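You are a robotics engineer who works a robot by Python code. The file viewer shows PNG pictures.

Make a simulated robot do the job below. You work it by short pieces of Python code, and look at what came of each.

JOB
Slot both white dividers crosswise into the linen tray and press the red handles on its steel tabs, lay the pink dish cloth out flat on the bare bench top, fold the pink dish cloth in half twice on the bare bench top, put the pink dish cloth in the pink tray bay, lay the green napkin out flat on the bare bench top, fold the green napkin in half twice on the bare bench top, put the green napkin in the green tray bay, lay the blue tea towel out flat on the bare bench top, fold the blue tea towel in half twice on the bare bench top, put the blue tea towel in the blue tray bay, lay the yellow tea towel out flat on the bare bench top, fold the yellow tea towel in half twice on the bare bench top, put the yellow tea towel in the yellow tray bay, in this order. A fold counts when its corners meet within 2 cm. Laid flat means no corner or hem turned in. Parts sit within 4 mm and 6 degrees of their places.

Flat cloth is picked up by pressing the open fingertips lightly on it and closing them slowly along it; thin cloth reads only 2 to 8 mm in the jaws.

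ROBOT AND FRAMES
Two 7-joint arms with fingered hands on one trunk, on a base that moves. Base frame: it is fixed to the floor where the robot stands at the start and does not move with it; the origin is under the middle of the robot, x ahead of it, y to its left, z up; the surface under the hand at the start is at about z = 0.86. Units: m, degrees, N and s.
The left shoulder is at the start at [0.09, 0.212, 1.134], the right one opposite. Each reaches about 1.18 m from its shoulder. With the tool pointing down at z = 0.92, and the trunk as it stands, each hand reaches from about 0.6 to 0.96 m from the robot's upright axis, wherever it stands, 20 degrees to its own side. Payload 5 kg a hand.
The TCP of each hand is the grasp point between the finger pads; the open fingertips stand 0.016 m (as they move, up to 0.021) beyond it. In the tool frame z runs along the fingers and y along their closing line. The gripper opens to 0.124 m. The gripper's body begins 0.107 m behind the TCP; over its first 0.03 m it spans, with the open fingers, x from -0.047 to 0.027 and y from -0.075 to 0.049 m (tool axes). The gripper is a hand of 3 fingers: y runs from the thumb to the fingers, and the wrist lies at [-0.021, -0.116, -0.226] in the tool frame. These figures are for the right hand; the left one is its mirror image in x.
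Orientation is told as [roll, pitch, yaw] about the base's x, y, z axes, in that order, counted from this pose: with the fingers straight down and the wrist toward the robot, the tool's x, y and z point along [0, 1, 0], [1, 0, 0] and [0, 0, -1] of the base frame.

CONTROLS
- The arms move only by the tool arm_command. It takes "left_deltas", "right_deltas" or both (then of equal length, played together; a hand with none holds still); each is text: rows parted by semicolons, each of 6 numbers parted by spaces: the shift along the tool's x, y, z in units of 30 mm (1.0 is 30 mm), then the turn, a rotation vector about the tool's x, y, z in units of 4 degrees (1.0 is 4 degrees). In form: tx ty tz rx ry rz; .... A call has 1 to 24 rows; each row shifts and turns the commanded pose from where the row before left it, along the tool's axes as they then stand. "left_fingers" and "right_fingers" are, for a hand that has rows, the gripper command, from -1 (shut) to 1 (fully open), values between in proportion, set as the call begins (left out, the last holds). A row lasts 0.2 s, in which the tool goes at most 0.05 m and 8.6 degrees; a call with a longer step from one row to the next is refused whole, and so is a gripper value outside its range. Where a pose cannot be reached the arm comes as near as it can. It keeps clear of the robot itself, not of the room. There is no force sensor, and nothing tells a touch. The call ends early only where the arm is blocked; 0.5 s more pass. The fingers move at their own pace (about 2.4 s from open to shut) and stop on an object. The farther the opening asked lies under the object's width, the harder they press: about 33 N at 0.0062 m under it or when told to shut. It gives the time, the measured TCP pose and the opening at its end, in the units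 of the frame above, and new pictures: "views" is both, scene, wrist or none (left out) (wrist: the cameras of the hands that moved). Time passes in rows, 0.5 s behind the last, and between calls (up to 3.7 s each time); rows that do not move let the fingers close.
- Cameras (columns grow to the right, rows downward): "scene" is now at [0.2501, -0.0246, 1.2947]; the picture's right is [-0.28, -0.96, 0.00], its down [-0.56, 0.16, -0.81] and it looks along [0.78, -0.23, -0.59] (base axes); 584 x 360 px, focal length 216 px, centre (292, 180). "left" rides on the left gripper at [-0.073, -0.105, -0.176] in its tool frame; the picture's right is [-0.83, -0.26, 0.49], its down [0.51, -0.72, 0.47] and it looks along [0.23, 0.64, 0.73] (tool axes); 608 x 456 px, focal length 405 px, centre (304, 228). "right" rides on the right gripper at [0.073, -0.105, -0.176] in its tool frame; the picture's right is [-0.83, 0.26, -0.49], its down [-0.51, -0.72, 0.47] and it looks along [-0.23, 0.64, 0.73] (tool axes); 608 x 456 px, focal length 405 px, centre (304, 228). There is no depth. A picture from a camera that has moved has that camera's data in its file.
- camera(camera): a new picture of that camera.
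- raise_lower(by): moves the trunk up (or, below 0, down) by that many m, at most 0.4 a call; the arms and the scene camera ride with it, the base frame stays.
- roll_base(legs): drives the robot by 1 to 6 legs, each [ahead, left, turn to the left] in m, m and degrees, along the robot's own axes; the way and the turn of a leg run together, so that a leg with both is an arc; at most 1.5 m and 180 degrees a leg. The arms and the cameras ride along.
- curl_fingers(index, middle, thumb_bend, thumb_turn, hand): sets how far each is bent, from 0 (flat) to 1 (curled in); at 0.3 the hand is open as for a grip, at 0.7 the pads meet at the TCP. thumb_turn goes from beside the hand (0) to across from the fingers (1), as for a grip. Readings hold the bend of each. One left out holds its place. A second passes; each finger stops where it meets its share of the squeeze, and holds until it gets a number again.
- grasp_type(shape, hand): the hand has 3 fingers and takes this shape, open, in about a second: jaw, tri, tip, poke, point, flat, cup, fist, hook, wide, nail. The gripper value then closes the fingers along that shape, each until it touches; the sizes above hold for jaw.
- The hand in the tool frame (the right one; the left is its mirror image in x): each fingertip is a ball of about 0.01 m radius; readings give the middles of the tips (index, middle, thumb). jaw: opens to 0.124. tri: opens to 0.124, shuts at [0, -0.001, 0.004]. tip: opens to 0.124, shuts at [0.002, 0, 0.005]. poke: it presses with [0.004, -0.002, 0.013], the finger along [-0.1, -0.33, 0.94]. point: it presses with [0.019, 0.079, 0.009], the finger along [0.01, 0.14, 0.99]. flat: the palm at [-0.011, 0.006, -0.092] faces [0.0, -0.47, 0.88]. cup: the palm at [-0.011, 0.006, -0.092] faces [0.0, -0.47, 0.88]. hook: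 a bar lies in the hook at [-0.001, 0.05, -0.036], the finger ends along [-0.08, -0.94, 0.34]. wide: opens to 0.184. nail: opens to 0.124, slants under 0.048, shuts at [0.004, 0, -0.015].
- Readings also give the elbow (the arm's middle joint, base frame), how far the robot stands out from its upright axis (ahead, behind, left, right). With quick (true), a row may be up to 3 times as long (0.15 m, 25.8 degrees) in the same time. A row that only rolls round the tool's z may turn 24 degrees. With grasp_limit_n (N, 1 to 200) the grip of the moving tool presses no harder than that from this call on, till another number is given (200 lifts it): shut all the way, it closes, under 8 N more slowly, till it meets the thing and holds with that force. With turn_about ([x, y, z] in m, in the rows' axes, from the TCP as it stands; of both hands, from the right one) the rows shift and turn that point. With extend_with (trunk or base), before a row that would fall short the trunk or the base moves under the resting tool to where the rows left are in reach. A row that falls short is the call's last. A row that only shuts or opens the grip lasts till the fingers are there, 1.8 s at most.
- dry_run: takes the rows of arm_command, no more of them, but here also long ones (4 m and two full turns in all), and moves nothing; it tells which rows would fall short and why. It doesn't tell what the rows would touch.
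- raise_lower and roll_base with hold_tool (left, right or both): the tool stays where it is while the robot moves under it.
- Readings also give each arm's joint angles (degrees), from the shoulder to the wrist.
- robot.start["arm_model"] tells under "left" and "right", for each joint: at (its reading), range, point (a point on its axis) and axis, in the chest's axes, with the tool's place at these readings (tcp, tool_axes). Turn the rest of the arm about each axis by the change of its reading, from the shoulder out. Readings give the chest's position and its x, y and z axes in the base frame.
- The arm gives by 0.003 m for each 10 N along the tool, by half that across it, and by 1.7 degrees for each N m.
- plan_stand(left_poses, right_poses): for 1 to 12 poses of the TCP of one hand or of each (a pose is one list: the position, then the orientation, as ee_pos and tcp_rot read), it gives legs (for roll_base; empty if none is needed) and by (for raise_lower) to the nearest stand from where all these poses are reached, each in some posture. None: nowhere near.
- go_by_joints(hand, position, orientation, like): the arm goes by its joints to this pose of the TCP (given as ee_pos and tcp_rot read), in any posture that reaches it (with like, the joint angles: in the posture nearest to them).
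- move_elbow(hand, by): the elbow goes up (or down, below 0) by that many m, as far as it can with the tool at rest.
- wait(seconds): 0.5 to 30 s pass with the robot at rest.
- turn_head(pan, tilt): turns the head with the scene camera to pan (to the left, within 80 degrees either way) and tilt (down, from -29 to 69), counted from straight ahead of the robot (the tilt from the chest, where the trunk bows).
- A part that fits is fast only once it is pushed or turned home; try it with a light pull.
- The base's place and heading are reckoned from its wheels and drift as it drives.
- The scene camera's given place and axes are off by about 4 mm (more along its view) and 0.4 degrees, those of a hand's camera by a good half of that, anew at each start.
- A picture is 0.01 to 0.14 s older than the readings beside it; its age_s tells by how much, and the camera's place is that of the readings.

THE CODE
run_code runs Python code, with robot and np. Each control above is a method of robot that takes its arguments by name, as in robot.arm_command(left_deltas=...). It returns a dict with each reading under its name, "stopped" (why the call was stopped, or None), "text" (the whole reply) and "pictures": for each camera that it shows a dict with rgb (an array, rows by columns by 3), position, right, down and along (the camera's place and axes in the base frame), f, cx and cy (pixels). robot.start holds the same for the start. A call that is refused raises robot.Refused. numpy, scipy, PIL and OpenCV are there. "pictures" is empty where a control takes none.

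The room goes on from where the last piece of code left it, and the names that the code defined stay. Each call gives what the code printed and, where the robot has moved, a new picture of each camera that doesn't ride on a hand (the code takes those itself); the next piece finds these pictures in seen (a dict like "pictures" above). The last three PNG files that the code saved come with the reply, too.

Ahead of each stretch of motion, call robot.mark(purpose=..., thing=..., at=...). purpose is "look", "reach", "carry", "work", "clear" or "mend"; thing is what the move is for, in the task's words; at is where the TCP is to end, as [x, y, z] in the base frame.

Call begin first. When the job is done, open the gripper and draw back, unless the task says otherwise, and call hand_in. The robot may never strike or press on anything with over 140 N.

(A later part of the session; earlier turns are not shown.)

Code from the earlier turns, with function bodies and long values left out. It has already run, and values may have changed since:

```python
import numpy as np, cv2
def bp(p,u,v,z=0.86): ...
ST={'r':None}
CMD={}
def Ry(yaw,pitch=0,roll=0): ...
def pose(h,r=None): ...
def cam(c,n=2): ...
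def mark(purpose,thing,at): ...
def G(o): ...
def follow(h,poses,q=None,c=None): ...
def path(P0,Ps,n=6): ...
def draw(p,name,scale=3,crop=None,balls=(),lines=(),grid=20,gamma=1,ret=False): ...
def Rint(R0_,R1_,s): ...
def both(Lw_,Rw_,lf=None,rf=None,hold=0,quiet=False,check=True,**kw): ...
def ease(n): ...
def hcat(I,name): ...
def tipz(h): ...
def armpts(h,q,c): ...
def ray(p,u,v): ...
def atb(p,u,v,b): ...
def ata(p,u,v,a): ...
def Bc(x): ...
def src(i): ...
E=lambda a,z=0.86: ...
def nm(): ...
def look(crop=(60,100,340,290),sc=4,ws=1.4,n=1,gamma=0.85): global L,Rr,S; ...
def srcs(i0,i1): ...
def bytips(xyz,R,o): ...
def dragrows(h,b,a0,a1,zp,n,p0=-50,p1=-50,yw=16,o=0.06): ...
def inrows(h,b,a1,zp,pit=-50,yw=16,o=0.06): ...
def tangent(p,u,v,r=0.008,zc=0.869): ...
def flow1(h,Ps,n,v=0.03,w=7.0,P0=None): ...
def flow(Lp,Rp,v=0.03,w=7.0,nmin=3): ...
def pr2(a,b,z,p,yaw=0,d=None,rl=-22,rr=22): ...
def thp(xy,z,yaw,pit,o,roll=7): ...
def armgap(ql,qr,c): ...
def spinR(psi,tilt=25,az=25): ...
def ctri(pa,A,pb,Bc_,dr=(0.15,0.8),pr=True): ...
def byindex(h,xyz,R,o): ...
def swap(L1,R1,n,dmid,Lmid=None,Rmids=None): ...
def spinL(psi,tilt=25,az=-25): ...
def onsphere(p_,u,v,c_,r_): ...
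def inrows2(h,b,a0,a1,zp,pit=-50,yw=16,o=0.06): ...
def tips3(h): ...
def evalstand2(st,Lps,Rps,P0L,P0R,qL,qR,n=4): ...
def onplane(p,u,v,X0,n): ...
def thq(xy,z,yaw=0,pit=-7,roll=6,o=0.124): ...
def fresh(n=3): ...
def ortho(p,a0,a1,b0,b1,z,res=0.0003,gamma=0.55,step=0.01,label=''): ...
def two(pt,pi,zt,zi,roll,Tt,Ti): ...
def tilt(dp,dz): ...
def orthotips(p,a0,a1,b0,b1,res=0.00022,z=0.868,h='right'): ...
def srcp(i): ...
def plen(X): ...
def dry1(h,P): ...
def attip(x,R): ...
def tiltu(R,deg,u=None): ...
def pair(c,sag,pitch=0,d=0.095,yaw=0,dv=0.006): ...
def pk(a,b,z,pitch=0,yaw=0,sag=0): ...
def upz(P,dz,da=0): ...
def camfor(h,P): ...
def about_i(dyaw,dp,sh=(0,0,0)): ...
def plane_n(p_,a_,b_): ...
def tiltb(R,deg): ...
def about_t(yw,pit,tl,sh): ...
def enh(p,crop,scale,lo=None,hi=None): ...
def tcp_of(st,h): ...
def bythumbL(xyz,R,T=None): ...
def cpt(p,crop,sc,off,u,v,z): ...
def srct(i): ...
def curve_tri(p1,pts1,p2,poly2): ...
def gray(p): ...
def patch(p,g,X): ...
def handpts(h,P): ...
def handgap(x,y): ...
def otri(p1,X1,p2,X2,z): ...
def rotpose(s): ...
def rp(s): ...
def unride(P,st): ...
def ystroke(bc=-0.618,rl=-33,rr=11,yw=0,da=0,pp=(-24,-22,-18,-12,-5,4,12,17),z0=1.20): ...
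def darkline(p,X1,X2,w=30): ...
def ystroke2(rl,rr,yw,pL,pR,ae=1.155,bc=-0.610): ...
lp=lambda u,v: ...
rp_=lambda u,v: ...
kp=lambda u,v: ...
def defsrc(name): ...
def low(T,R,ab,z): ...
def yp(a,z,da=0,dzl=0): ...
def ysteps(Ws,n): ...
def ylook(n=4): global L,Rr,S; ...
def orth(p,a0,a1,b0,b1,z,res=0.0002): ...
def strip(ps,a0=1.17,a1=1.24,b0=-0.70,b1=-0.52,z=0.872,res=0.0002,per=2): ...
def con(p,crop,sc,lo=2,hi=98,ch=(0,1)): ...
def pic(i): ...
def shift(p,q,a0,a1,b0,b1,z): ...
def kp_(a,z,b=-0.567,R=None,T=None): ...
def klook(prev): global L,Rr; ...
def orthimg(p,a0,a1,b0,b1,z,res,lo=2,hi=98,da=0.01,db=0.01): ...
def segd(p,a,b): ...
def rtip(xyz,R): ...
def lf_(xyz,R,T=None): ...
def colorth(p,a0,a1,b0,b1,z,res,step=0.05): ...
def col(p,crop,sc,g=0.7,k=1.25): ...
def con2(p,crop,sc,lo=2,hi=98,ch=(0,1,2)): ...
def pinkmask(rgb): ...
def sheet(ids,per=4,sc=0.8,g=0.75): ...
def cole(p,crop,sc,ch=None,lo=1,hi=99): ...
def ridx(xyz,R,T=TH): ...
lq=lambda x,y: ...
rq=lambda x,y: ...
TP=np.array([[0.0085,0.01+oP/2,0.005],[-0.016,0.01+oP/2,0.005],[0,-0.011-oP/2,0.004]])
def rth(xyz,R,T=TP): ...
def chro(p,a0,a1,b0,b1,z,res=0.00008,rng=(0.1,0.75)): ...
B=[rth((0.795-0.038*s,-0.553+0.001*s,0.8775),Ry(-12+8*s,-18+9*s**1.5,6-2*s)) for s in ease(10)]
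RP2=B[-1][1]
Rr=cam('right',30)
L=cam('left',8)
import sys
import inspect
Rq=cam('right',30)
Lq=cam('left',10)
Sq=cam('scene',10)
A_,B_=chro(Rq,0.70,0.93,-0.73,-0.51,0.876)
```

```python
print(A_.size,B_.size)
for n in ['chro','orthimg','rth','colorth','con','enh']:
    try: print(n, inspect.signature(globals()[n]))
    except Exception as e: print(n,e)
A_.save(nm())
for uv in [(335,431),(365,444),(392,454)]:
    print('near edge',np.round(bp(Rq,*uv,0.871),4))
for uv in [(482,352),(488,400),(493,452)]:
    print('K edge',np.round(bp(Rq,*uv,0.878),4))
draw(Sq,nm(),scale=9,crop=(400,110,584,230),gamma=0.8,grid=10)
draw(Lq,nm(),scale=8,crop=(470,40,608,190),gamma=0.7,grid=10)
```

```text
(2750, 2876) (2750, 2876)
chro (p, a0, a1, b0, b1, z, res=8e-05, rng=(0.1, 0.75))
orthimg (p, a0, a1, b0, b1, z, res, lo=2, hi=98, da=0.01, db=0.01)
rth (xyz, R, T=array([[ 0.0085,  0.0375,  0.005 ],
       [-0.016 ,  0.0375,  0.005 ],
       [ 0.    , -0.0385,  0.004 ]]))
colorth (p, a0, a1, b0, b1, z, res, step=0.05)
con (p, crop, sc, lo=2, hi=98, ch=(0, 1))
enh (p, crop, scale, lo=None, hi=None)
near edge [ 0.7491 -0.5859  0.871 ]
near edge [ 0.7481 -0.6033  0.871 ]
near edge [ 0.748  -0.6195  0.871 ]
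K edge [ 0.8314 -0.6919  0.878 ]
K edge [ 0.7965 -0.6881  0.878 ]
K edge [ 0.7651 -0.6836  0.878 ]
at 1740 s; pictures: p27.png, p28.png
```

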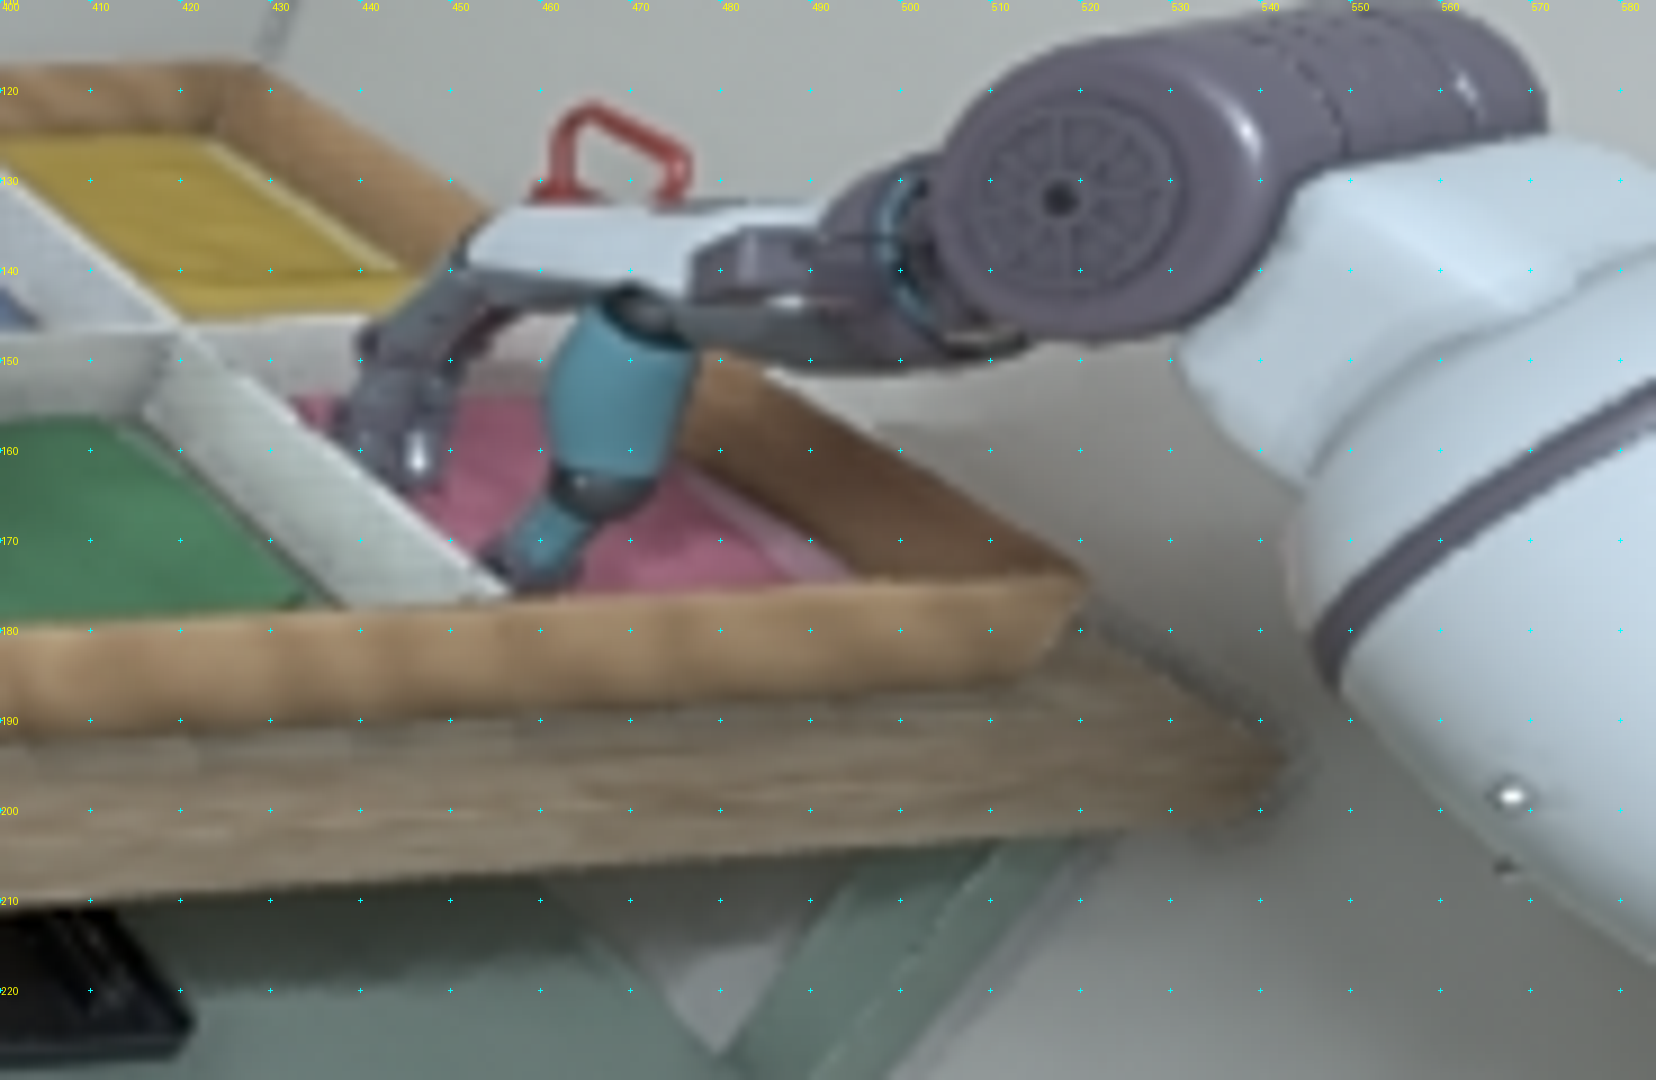

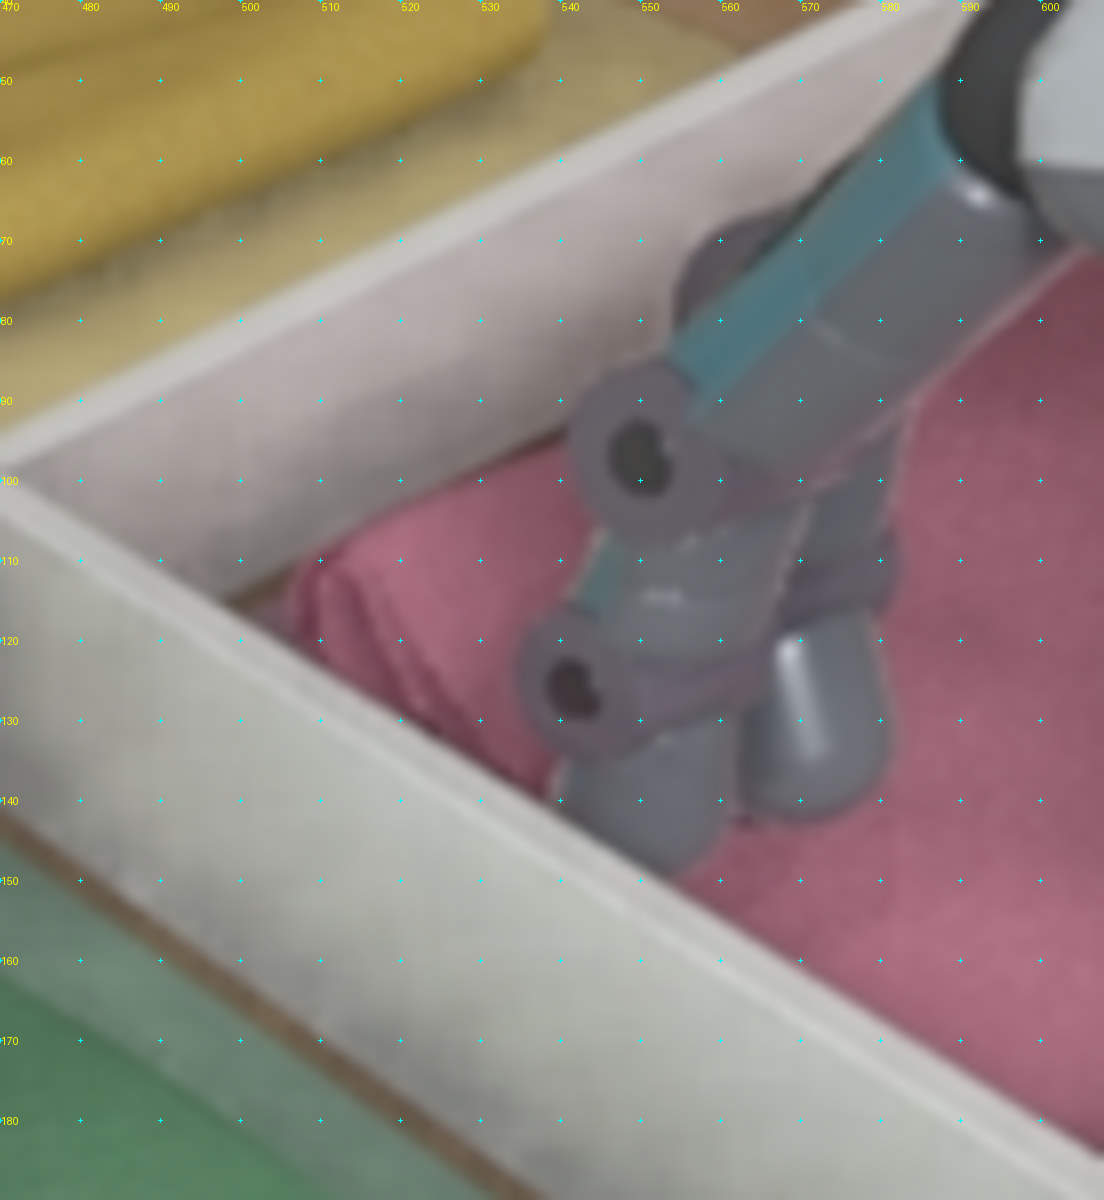

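```python
draw(Rq,nm(),scale=5,crop=(0,340,400,456),gamma=0.6,grid=10)
for uv in [(2,384),(100,410),(180,432),(243,450)]:
    print('wall top',np.round(bp(Rq,*uv,0.91),4))
T3=np.array([[0.0085,0.025,0.005],[-0.016,0.025,0.005],[0,-0.026,0.004]])
RA=Ry(-4,-1,0); RBk=Ry(-1,-1,0)
P1=rth((0.820,-0.588,0.878),RA,T3); 
print(P1)
P2=(P1[0]+np.array([-0.049,0,0]),RBk)
for P in (P1,P2):
    print([np.round(P[0]+P[1]@t,4) for t in T3], np.round(camfor('right',P)['position'],3))
for q,e,el in follow('right',path(pose('right'),[P1,P2],3)): print(np.round(q),np.round(e,4),np.round(el,3))
print({k:v for k,v in ST['r'].items() if 'right' in k})
```

```text
wall top [ 0.7118 -0.4551  0.91  ]
wall top [ 0.7133 -0.4826  0.91  ]
wall top [ 0.7144 -0.5079  0.91  ]
wall top [ 0.7151 -0.5299  0.91  ]
(array([ 0.8459, -0.5898,  0.8825]), array([[ 0.0698,  0.9974,  0.0174],
       [ 0.9976, -0.0697, -0.0012],
       [ 0.    ,  0.0175, -0.9998]]))
[array([ 0.8715, -0.5831,  0.8779]), array([ 0.8698, -0.6075,  0.8779]), array([ 0.82 , -0.588,  0.878])] [ 0.743 -0.509  1.057]
[array([ 0.8221, -0.5817,  0.8779]), array([ 0.8217, -0.6062,  0.8779]), array([ 0.7709, -0.5894,  0.878 ])] [ 0.69  -0.515  1.057]
[ 95.  53. -47.  73.  64. -60.  10.] 0.0 [ 0.238 -0.591  1.009]
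[ 98.  50. -48.  67.  63. -63.   6.] 0.0 [ 0.264 -0.576  1.016]
[102.  46. -49.  60.  63. -65.   3.] 0.0 [ 0.292 -0.559  1.025]
[100.  49. -49.  64.  64. -65.   3.] 0.0 [ 0.275 -0.57   1.022]
[ 99.  51. -48.  67.  65. -65.   3.] 0.0 [ 0.259 -0.581  1.02 ]
[ 97.  53. -48.  70.  66. -65.   3.] 0.0 [ 0.243 -0.591  1.018]
{'right_ee_pos': [0.6257, -0.7417, 0.8881], 'right_tcp_rot': [4.2, -8.6, -18.8], 'right_opening': 0.0565, 'right_shape': 'jaw', 'right_bend': [0.52, 0.52, 0.52, 1.0], 'right_fingertips': [[0.0083, 0.037, 0.0046], [-0.016, 0.0372, 0.0037], [0.0003, -0.0394, 0.0044]], 'right_joint angles': [91.9, 55.9, -45.4, 79.3, 63.8, -57.5, 13.3], 'right_elbow': [0.0476, -0.6366, 1.0062], "right joints allow a turn about the tool's z of": [160.0, -90.0]}
at 1740 s; pictures: p29.png
```

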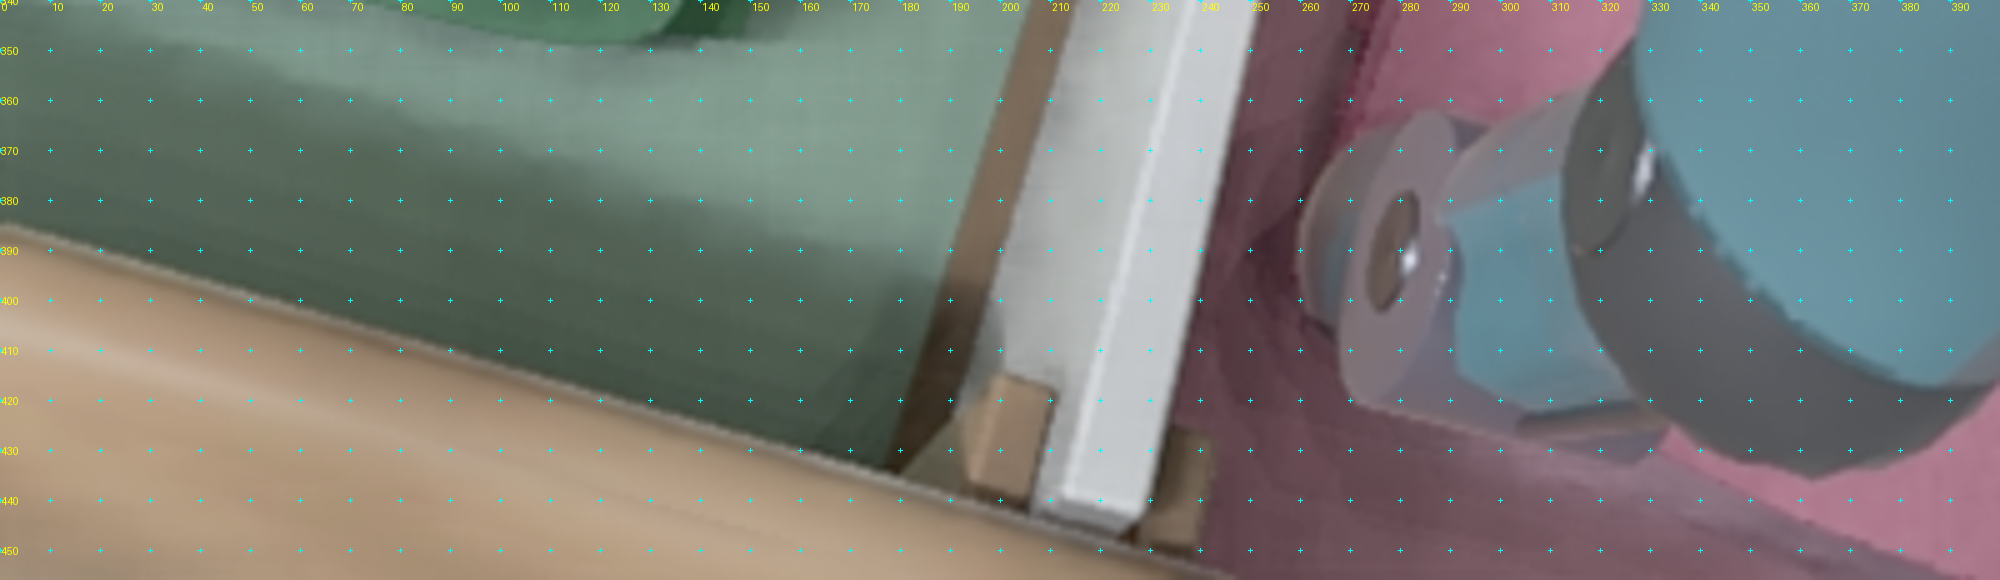

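```python
for nme,pts in (('long',[(221,438),(258,288),(294,132),(323,9)]),('cross',[(52,3),(170,66),(294,131),(354,163)])):
    X=np.array([bp(Rq,*uv,0.908) for uv in pts]); print(nme,np.round(X,4))
A_,B_=chro(Rq,0.71,0.85,-0.66,-0.51,0.873,res=1.6e-4)
hcat([A_,B_],nm())
```

```text
long [[ 0.7172 -0.522   0.908 ]
 [ 0.7816 -0.5204  0.908 ]
 [ 0.9201 -0.5153  0.908 ]
 [ 1.22   -0.5049  0.908 ]]
cross [[ 0.9177 -0.35    0.908 ]
 [ 0.9187 -0.4245  0.908 ]
 [ 0.9213 -0.515   0.908 ]
 [ 0.9221 -0.5647  0.908 ]]
at 1740 s; pictures: p30.png
```

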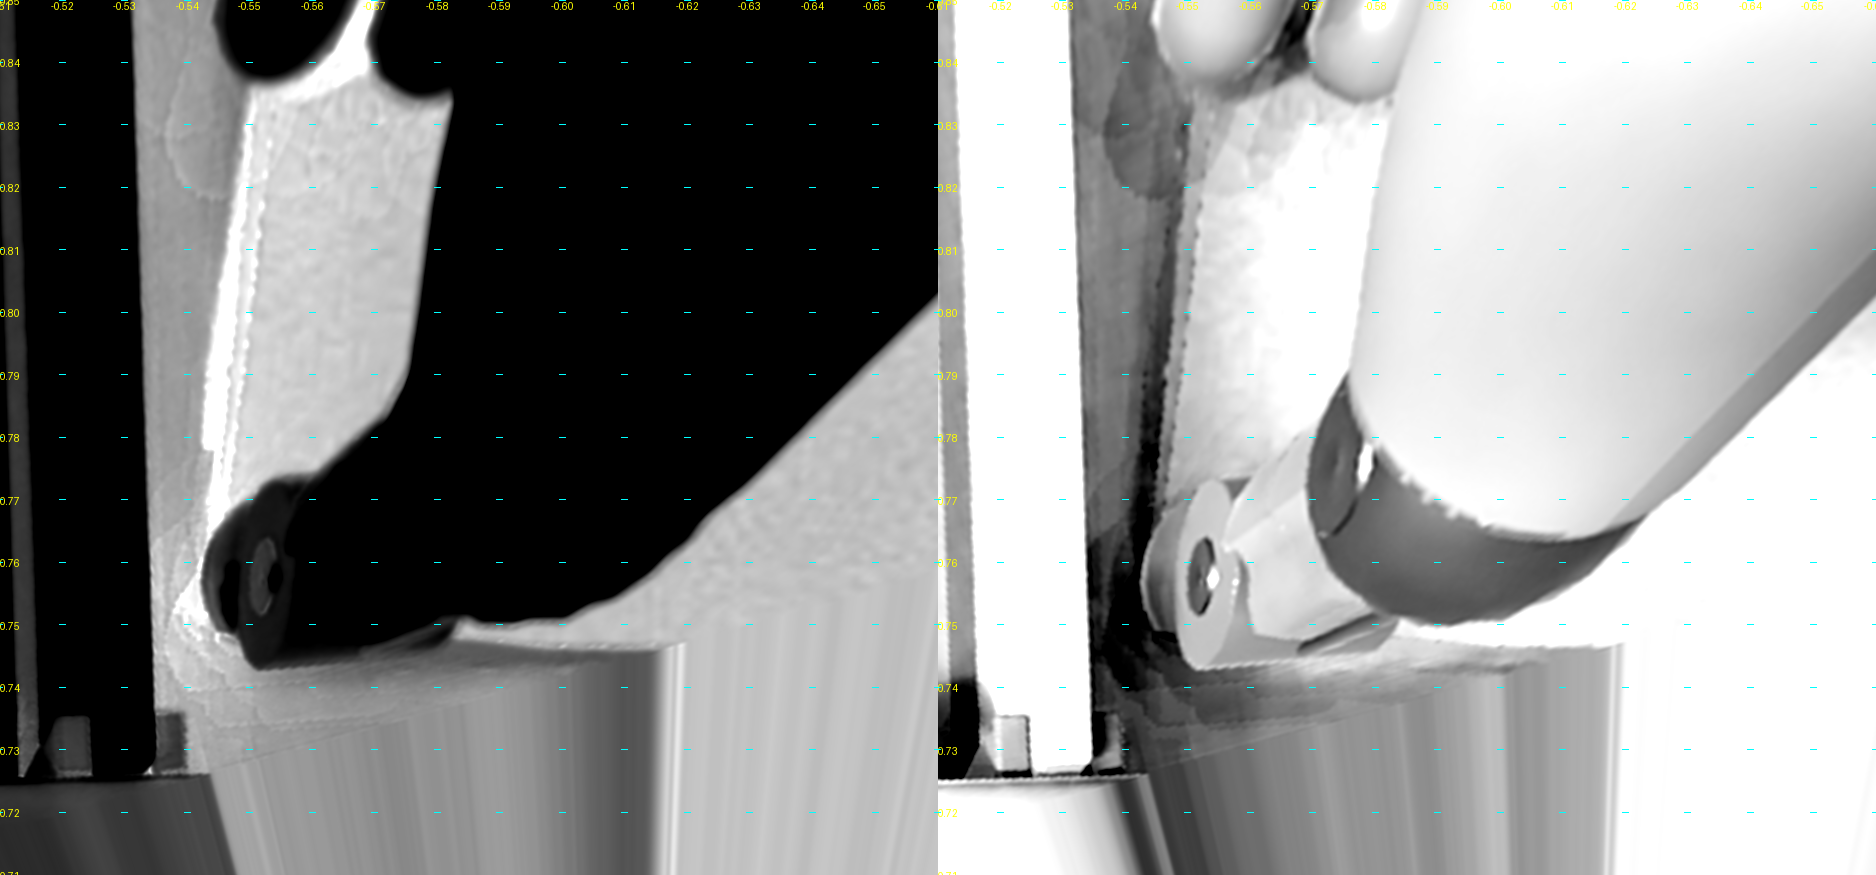

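```python
RA=Ry(-5,-1,0); RBk=Ry(0.5,-1,0)
P1=rth((0.818,-0.588,0.878),RA,T3)
p0,R0=CMD['right']
Pa=(p0+np.array([0.004,-0.002,0.010]),Rint(R0,RA,0.2))
Pb=(P1[0]+np.array([-0.012,0.006,0.019]),Rint(R0,RA,0.9))
Pc=(P1[0]+np.array([0,0,0.007]),RA)
mark('mend','pink dish cloth',P1[0])
rows=[Pa]+path(Pa,[Pb],3)+[Pc,(P1[0]+np.array([0,0,0.002]),RA),P1]
both(None,rows,rf=G(0.03),quiet=True)
print(tipz('right'))
Rq1=cam('right',20)
P2=(P1[0]+np.array([-0.036,-0.001,0]),RBk)
mark('mend','pink dish cloth',P2[0])
rows=[(P1[0]*(1-s)+P2[0]*s,Rint(RA,RBk,min(1,s*1.3))) for s in (0.1,0.28,0.48,0.68,0.86,1.0)]
both(None,rows,quiet=True)
print(tipz('right'))
Rq2=cam('right',30)
hcat([draw(Rq1,None,scale=1.6,gamma=0.7,grid=40,ret=True),draw(Rq2,None,scale=1.6,gamma=0.7,grid=40,ret=True)],nm())
A_,B_=chro(Rq2,0.70,0.84,-0.66,-0.51,0.873,res=1.6e-4)
hcat([A_,B_],nm())
```

```text
[array([ 0.8627, -0.5849,  0.8808]), array([ 0.8637, -0.6089,  0.8807]), array([ 0.8286, -0.5896,  0.8829])]
[array([ 0.8259, -0.5808,  0.8797]), array([ 0.8263, -0.6059,  0.8802]), array([ 0.7871, -0.5906,  0.8809])]
at 1744 s; pictures: scene, p31.png, p32.png
```

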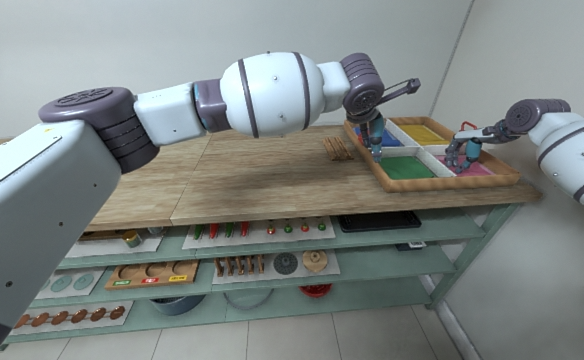

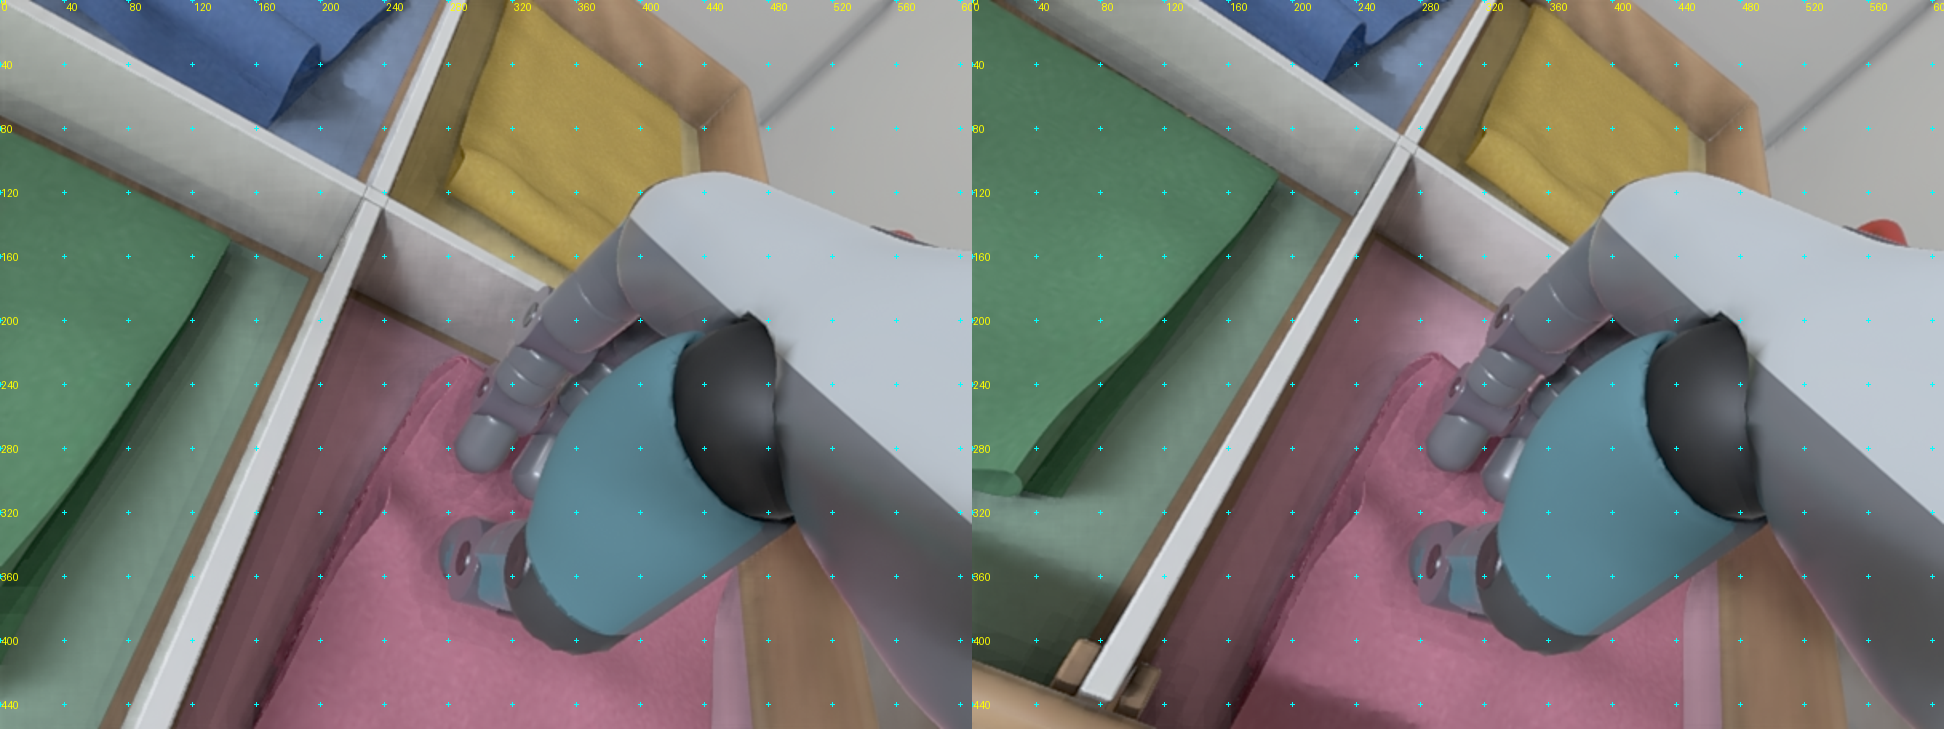

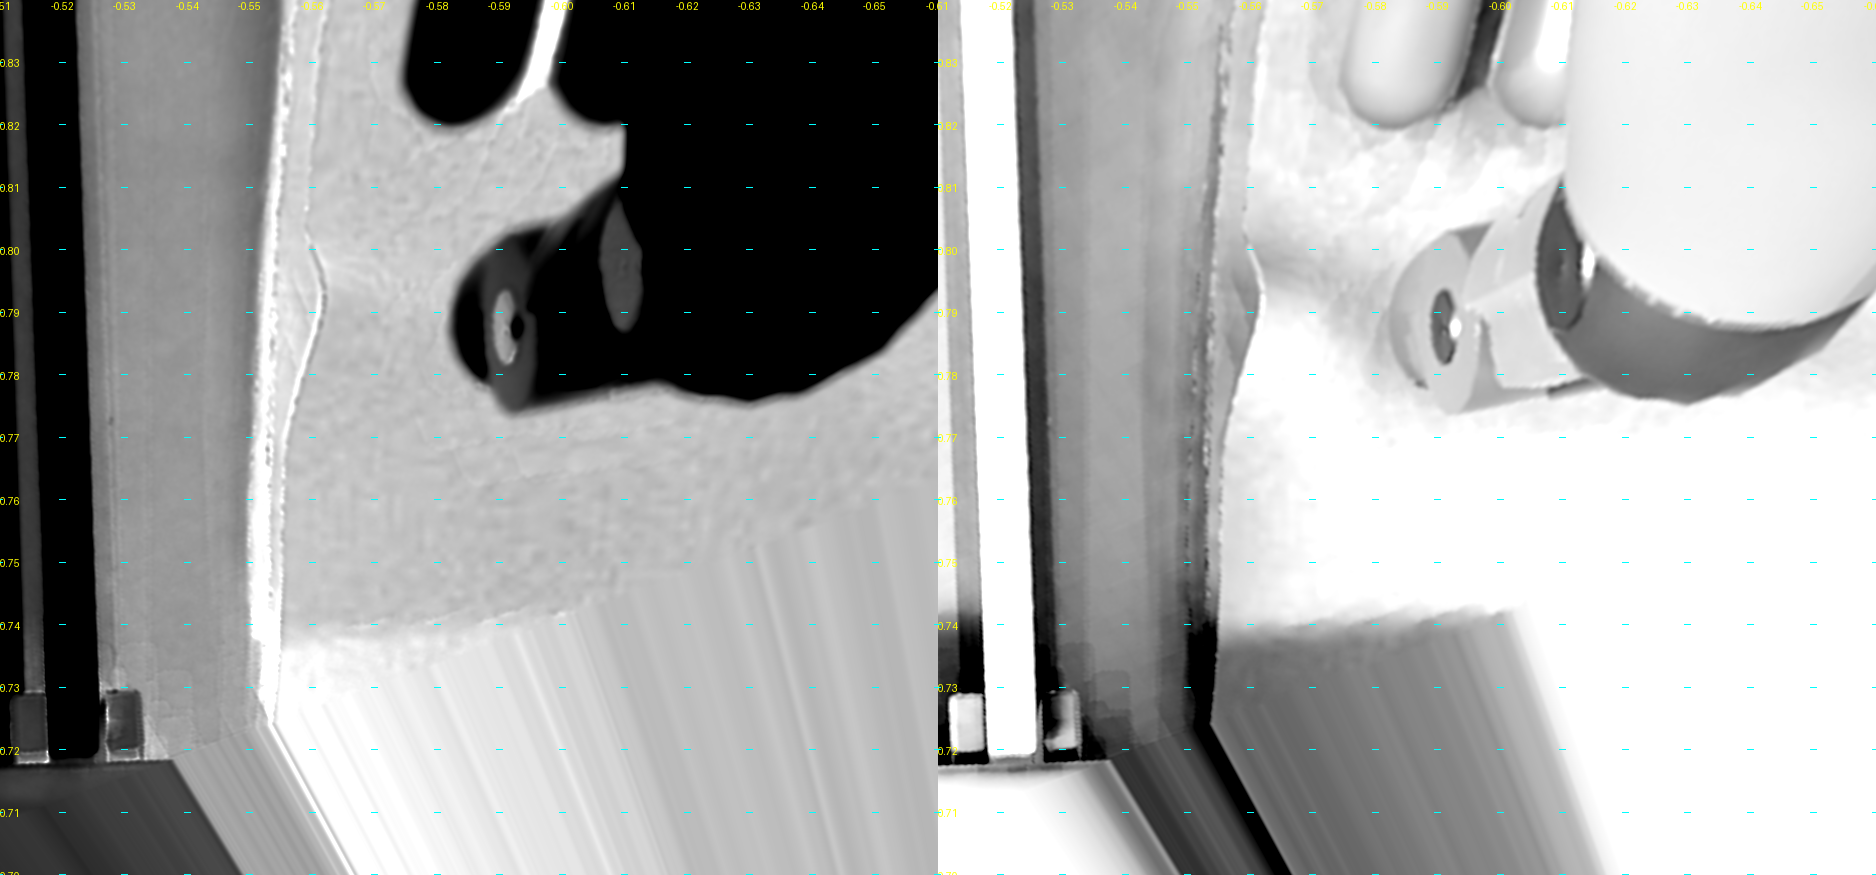

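```python
p0,R0=CMD['right']
P3=(p0+np.array([-0.011,0,0.0005]),R0)
mark('mend','pink dish cloth',P3[0])
both(None,[(p0*(1-s)+P3[0]*s,R0) for s in (0.25,0.55,0.8,1.0)],quiet=True)
print(tipz('right'))
Rq3=cam('right',30); Lq3=cam('left',10); Sq3=cam('scene',10)
draw(Rq3,nm(),scale=4.5,crop=(60,190,500,456),gamma=0.7,grid=20)
A_,B_=chro(Rq3,0.70,0.87,-0.66,-0.51,0.873,res=1.6e-4)
hcat([A_,B_],nm())
draw(Sq3,nm(),scale=9,crop=(400,120,560,200),gamma=0.8,grid=10)
```

```text
[array([ 0.8168, -0.5804,  0.8781]), array([ 0.8172, -0.6055,  0.8786]), array([ 0.778 , -0.5903,  0.8793])]
at 1745 s; pictures: scene, p33.png, p34.png, p35.png
```

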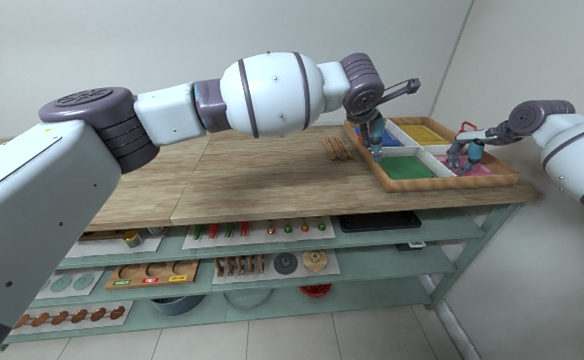

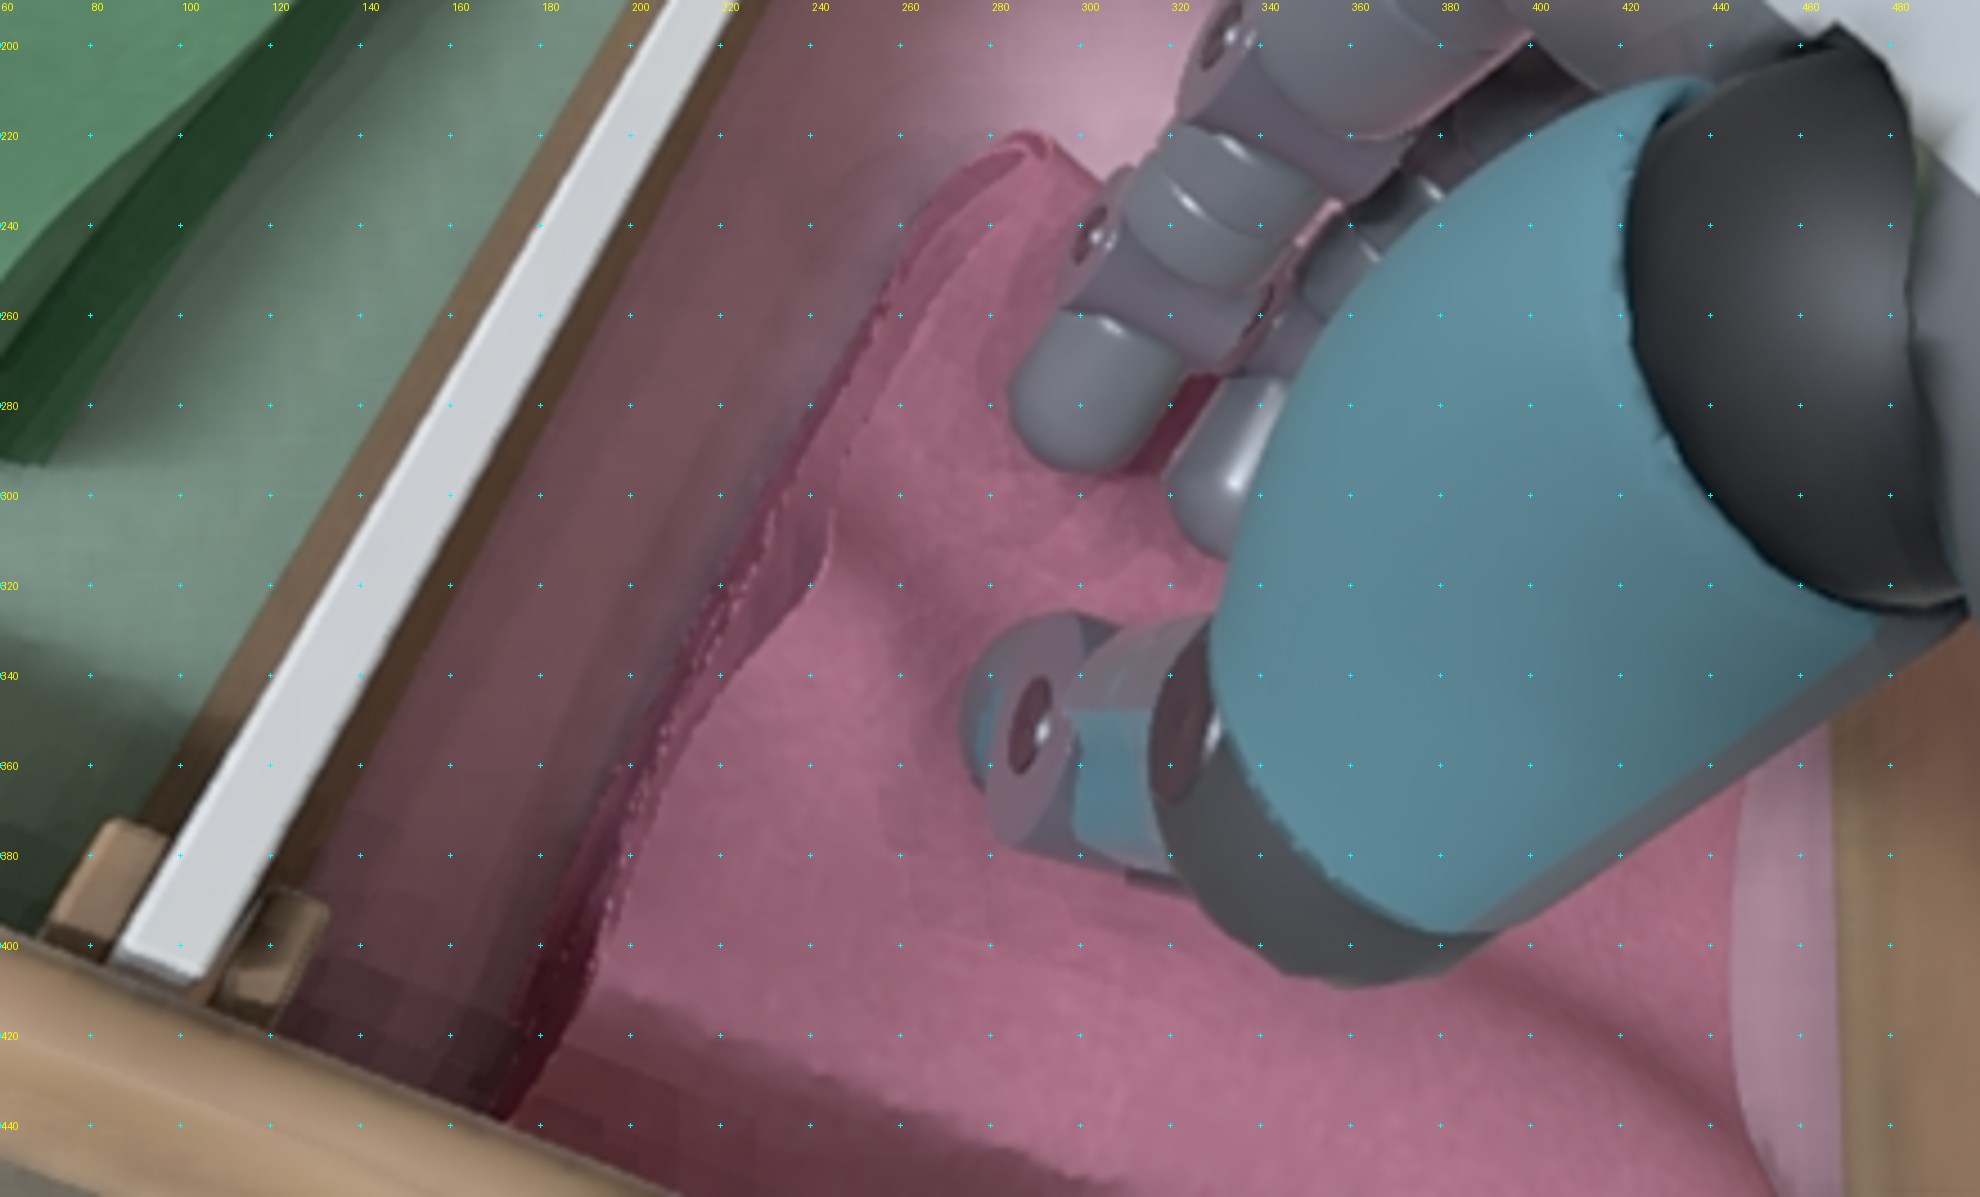

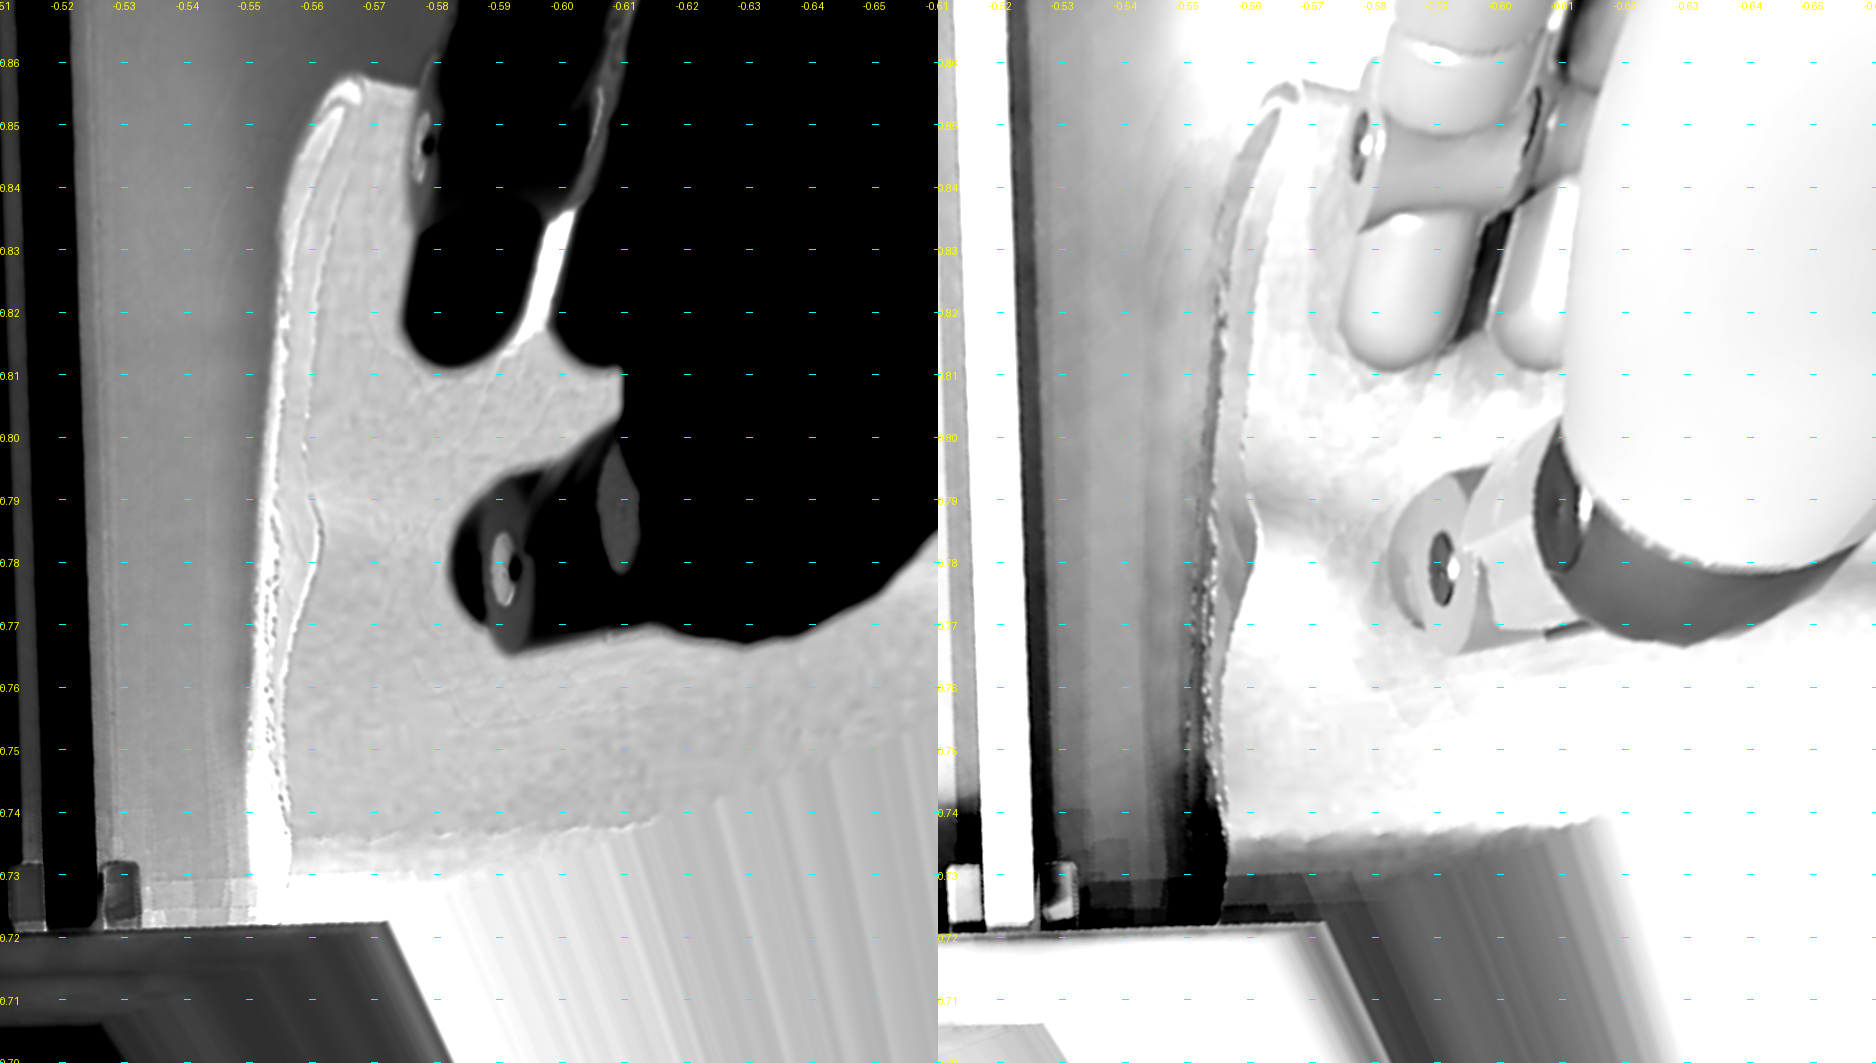

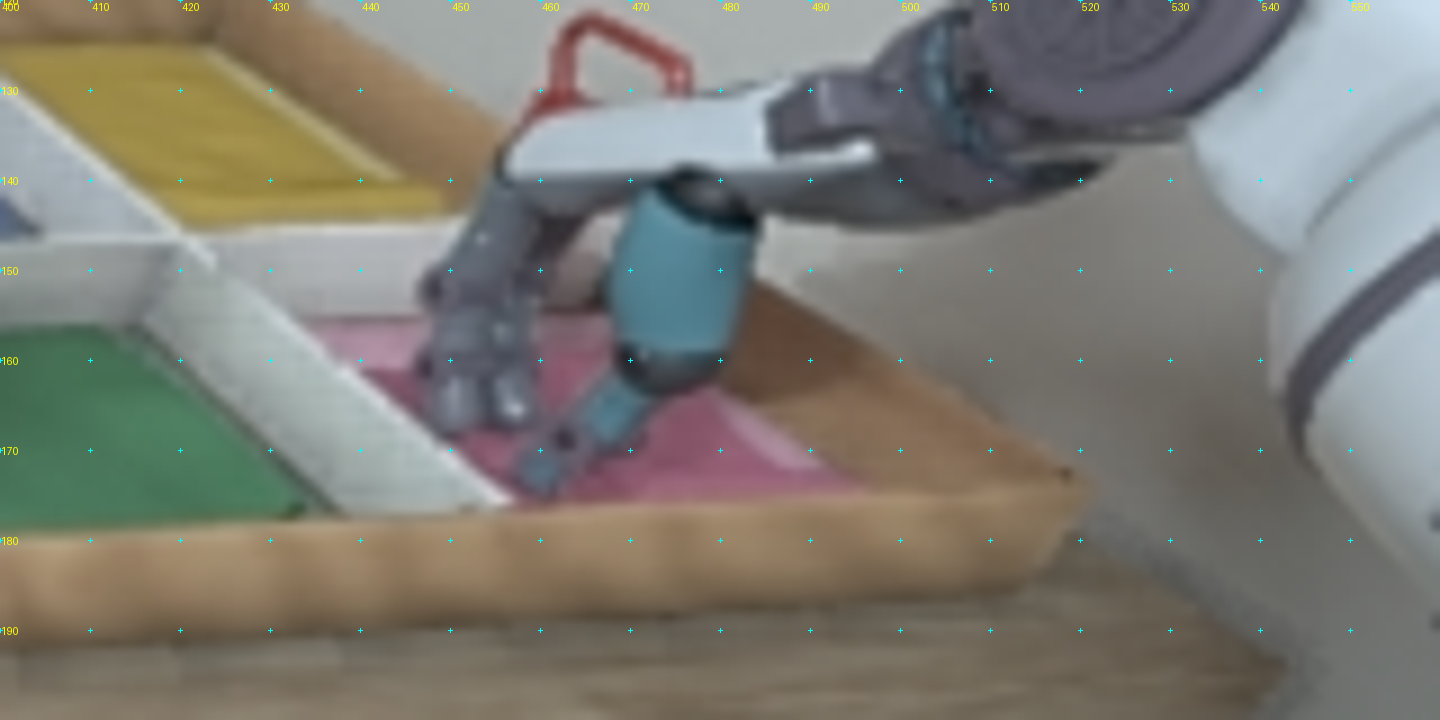

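```python
Rq4=cam('right',60)
im=np.asarray(Rq4['rgb'],float)
def zoomc(p,crop,sc,mode='r'):
    x0,y0,x1,y1=crop; im=np.asarray(p['rgb'],float)[y0:y1,x0:x1]
    if mode=='r': g=np.log(im[...,0]+2)
    elif mode=='c': g=np.log(im[...,0]+2)-np.log(im[...,1]+2)
    elif mode=='g': g=np.log(im[...,1]+2)
    lo,hi=np.percentile(g,[1,99]); g=((g-lo)/(hi-lo)).clip(0,1)
    q=dict(p); full=np.zeros(p['rgb'].shape); full[y0:y1,x0:x1]=g[...,None]*255; q['rgb']=full
    return draw(q,None,scale=sc,crop=crop,grid=10,ret=True)
hcat([zoomc(Rq4,(160,350,225,445),10,m) for m in 'rcg'],nm())
print(np.round(Rq4['position'],4))
for uv in [(172,418),(172,425),(176,435),(190,412)]:
    print(uv,[np.round(bp(Rq4,*uv,z),4) for z in (0.869,0.880)])
```

```text
[ 0.6891 -0.5197  1.0571]
(172, 418) [array([ 0.7299, -0.5515,  0.869 ]), array([ 0.7275, -0.5496,  0.88  ])]
(172, 425) [array([ 0.7276, -0.5527,  0.869 ]), array([ 0.7253, -0.5508,  0.88  ])]
(176, 435) [array([ 0.7248, -0.556 ,  0.869 ]), array([ 0.7227, -0.5539,  0.88  ])]
(190, 412) [array([ 0.7349, -0.5575,  0.869 ]), array([ 0.7322, -0.5553,  0.88  ])]
at 1745 s; pictures: p36.png
```

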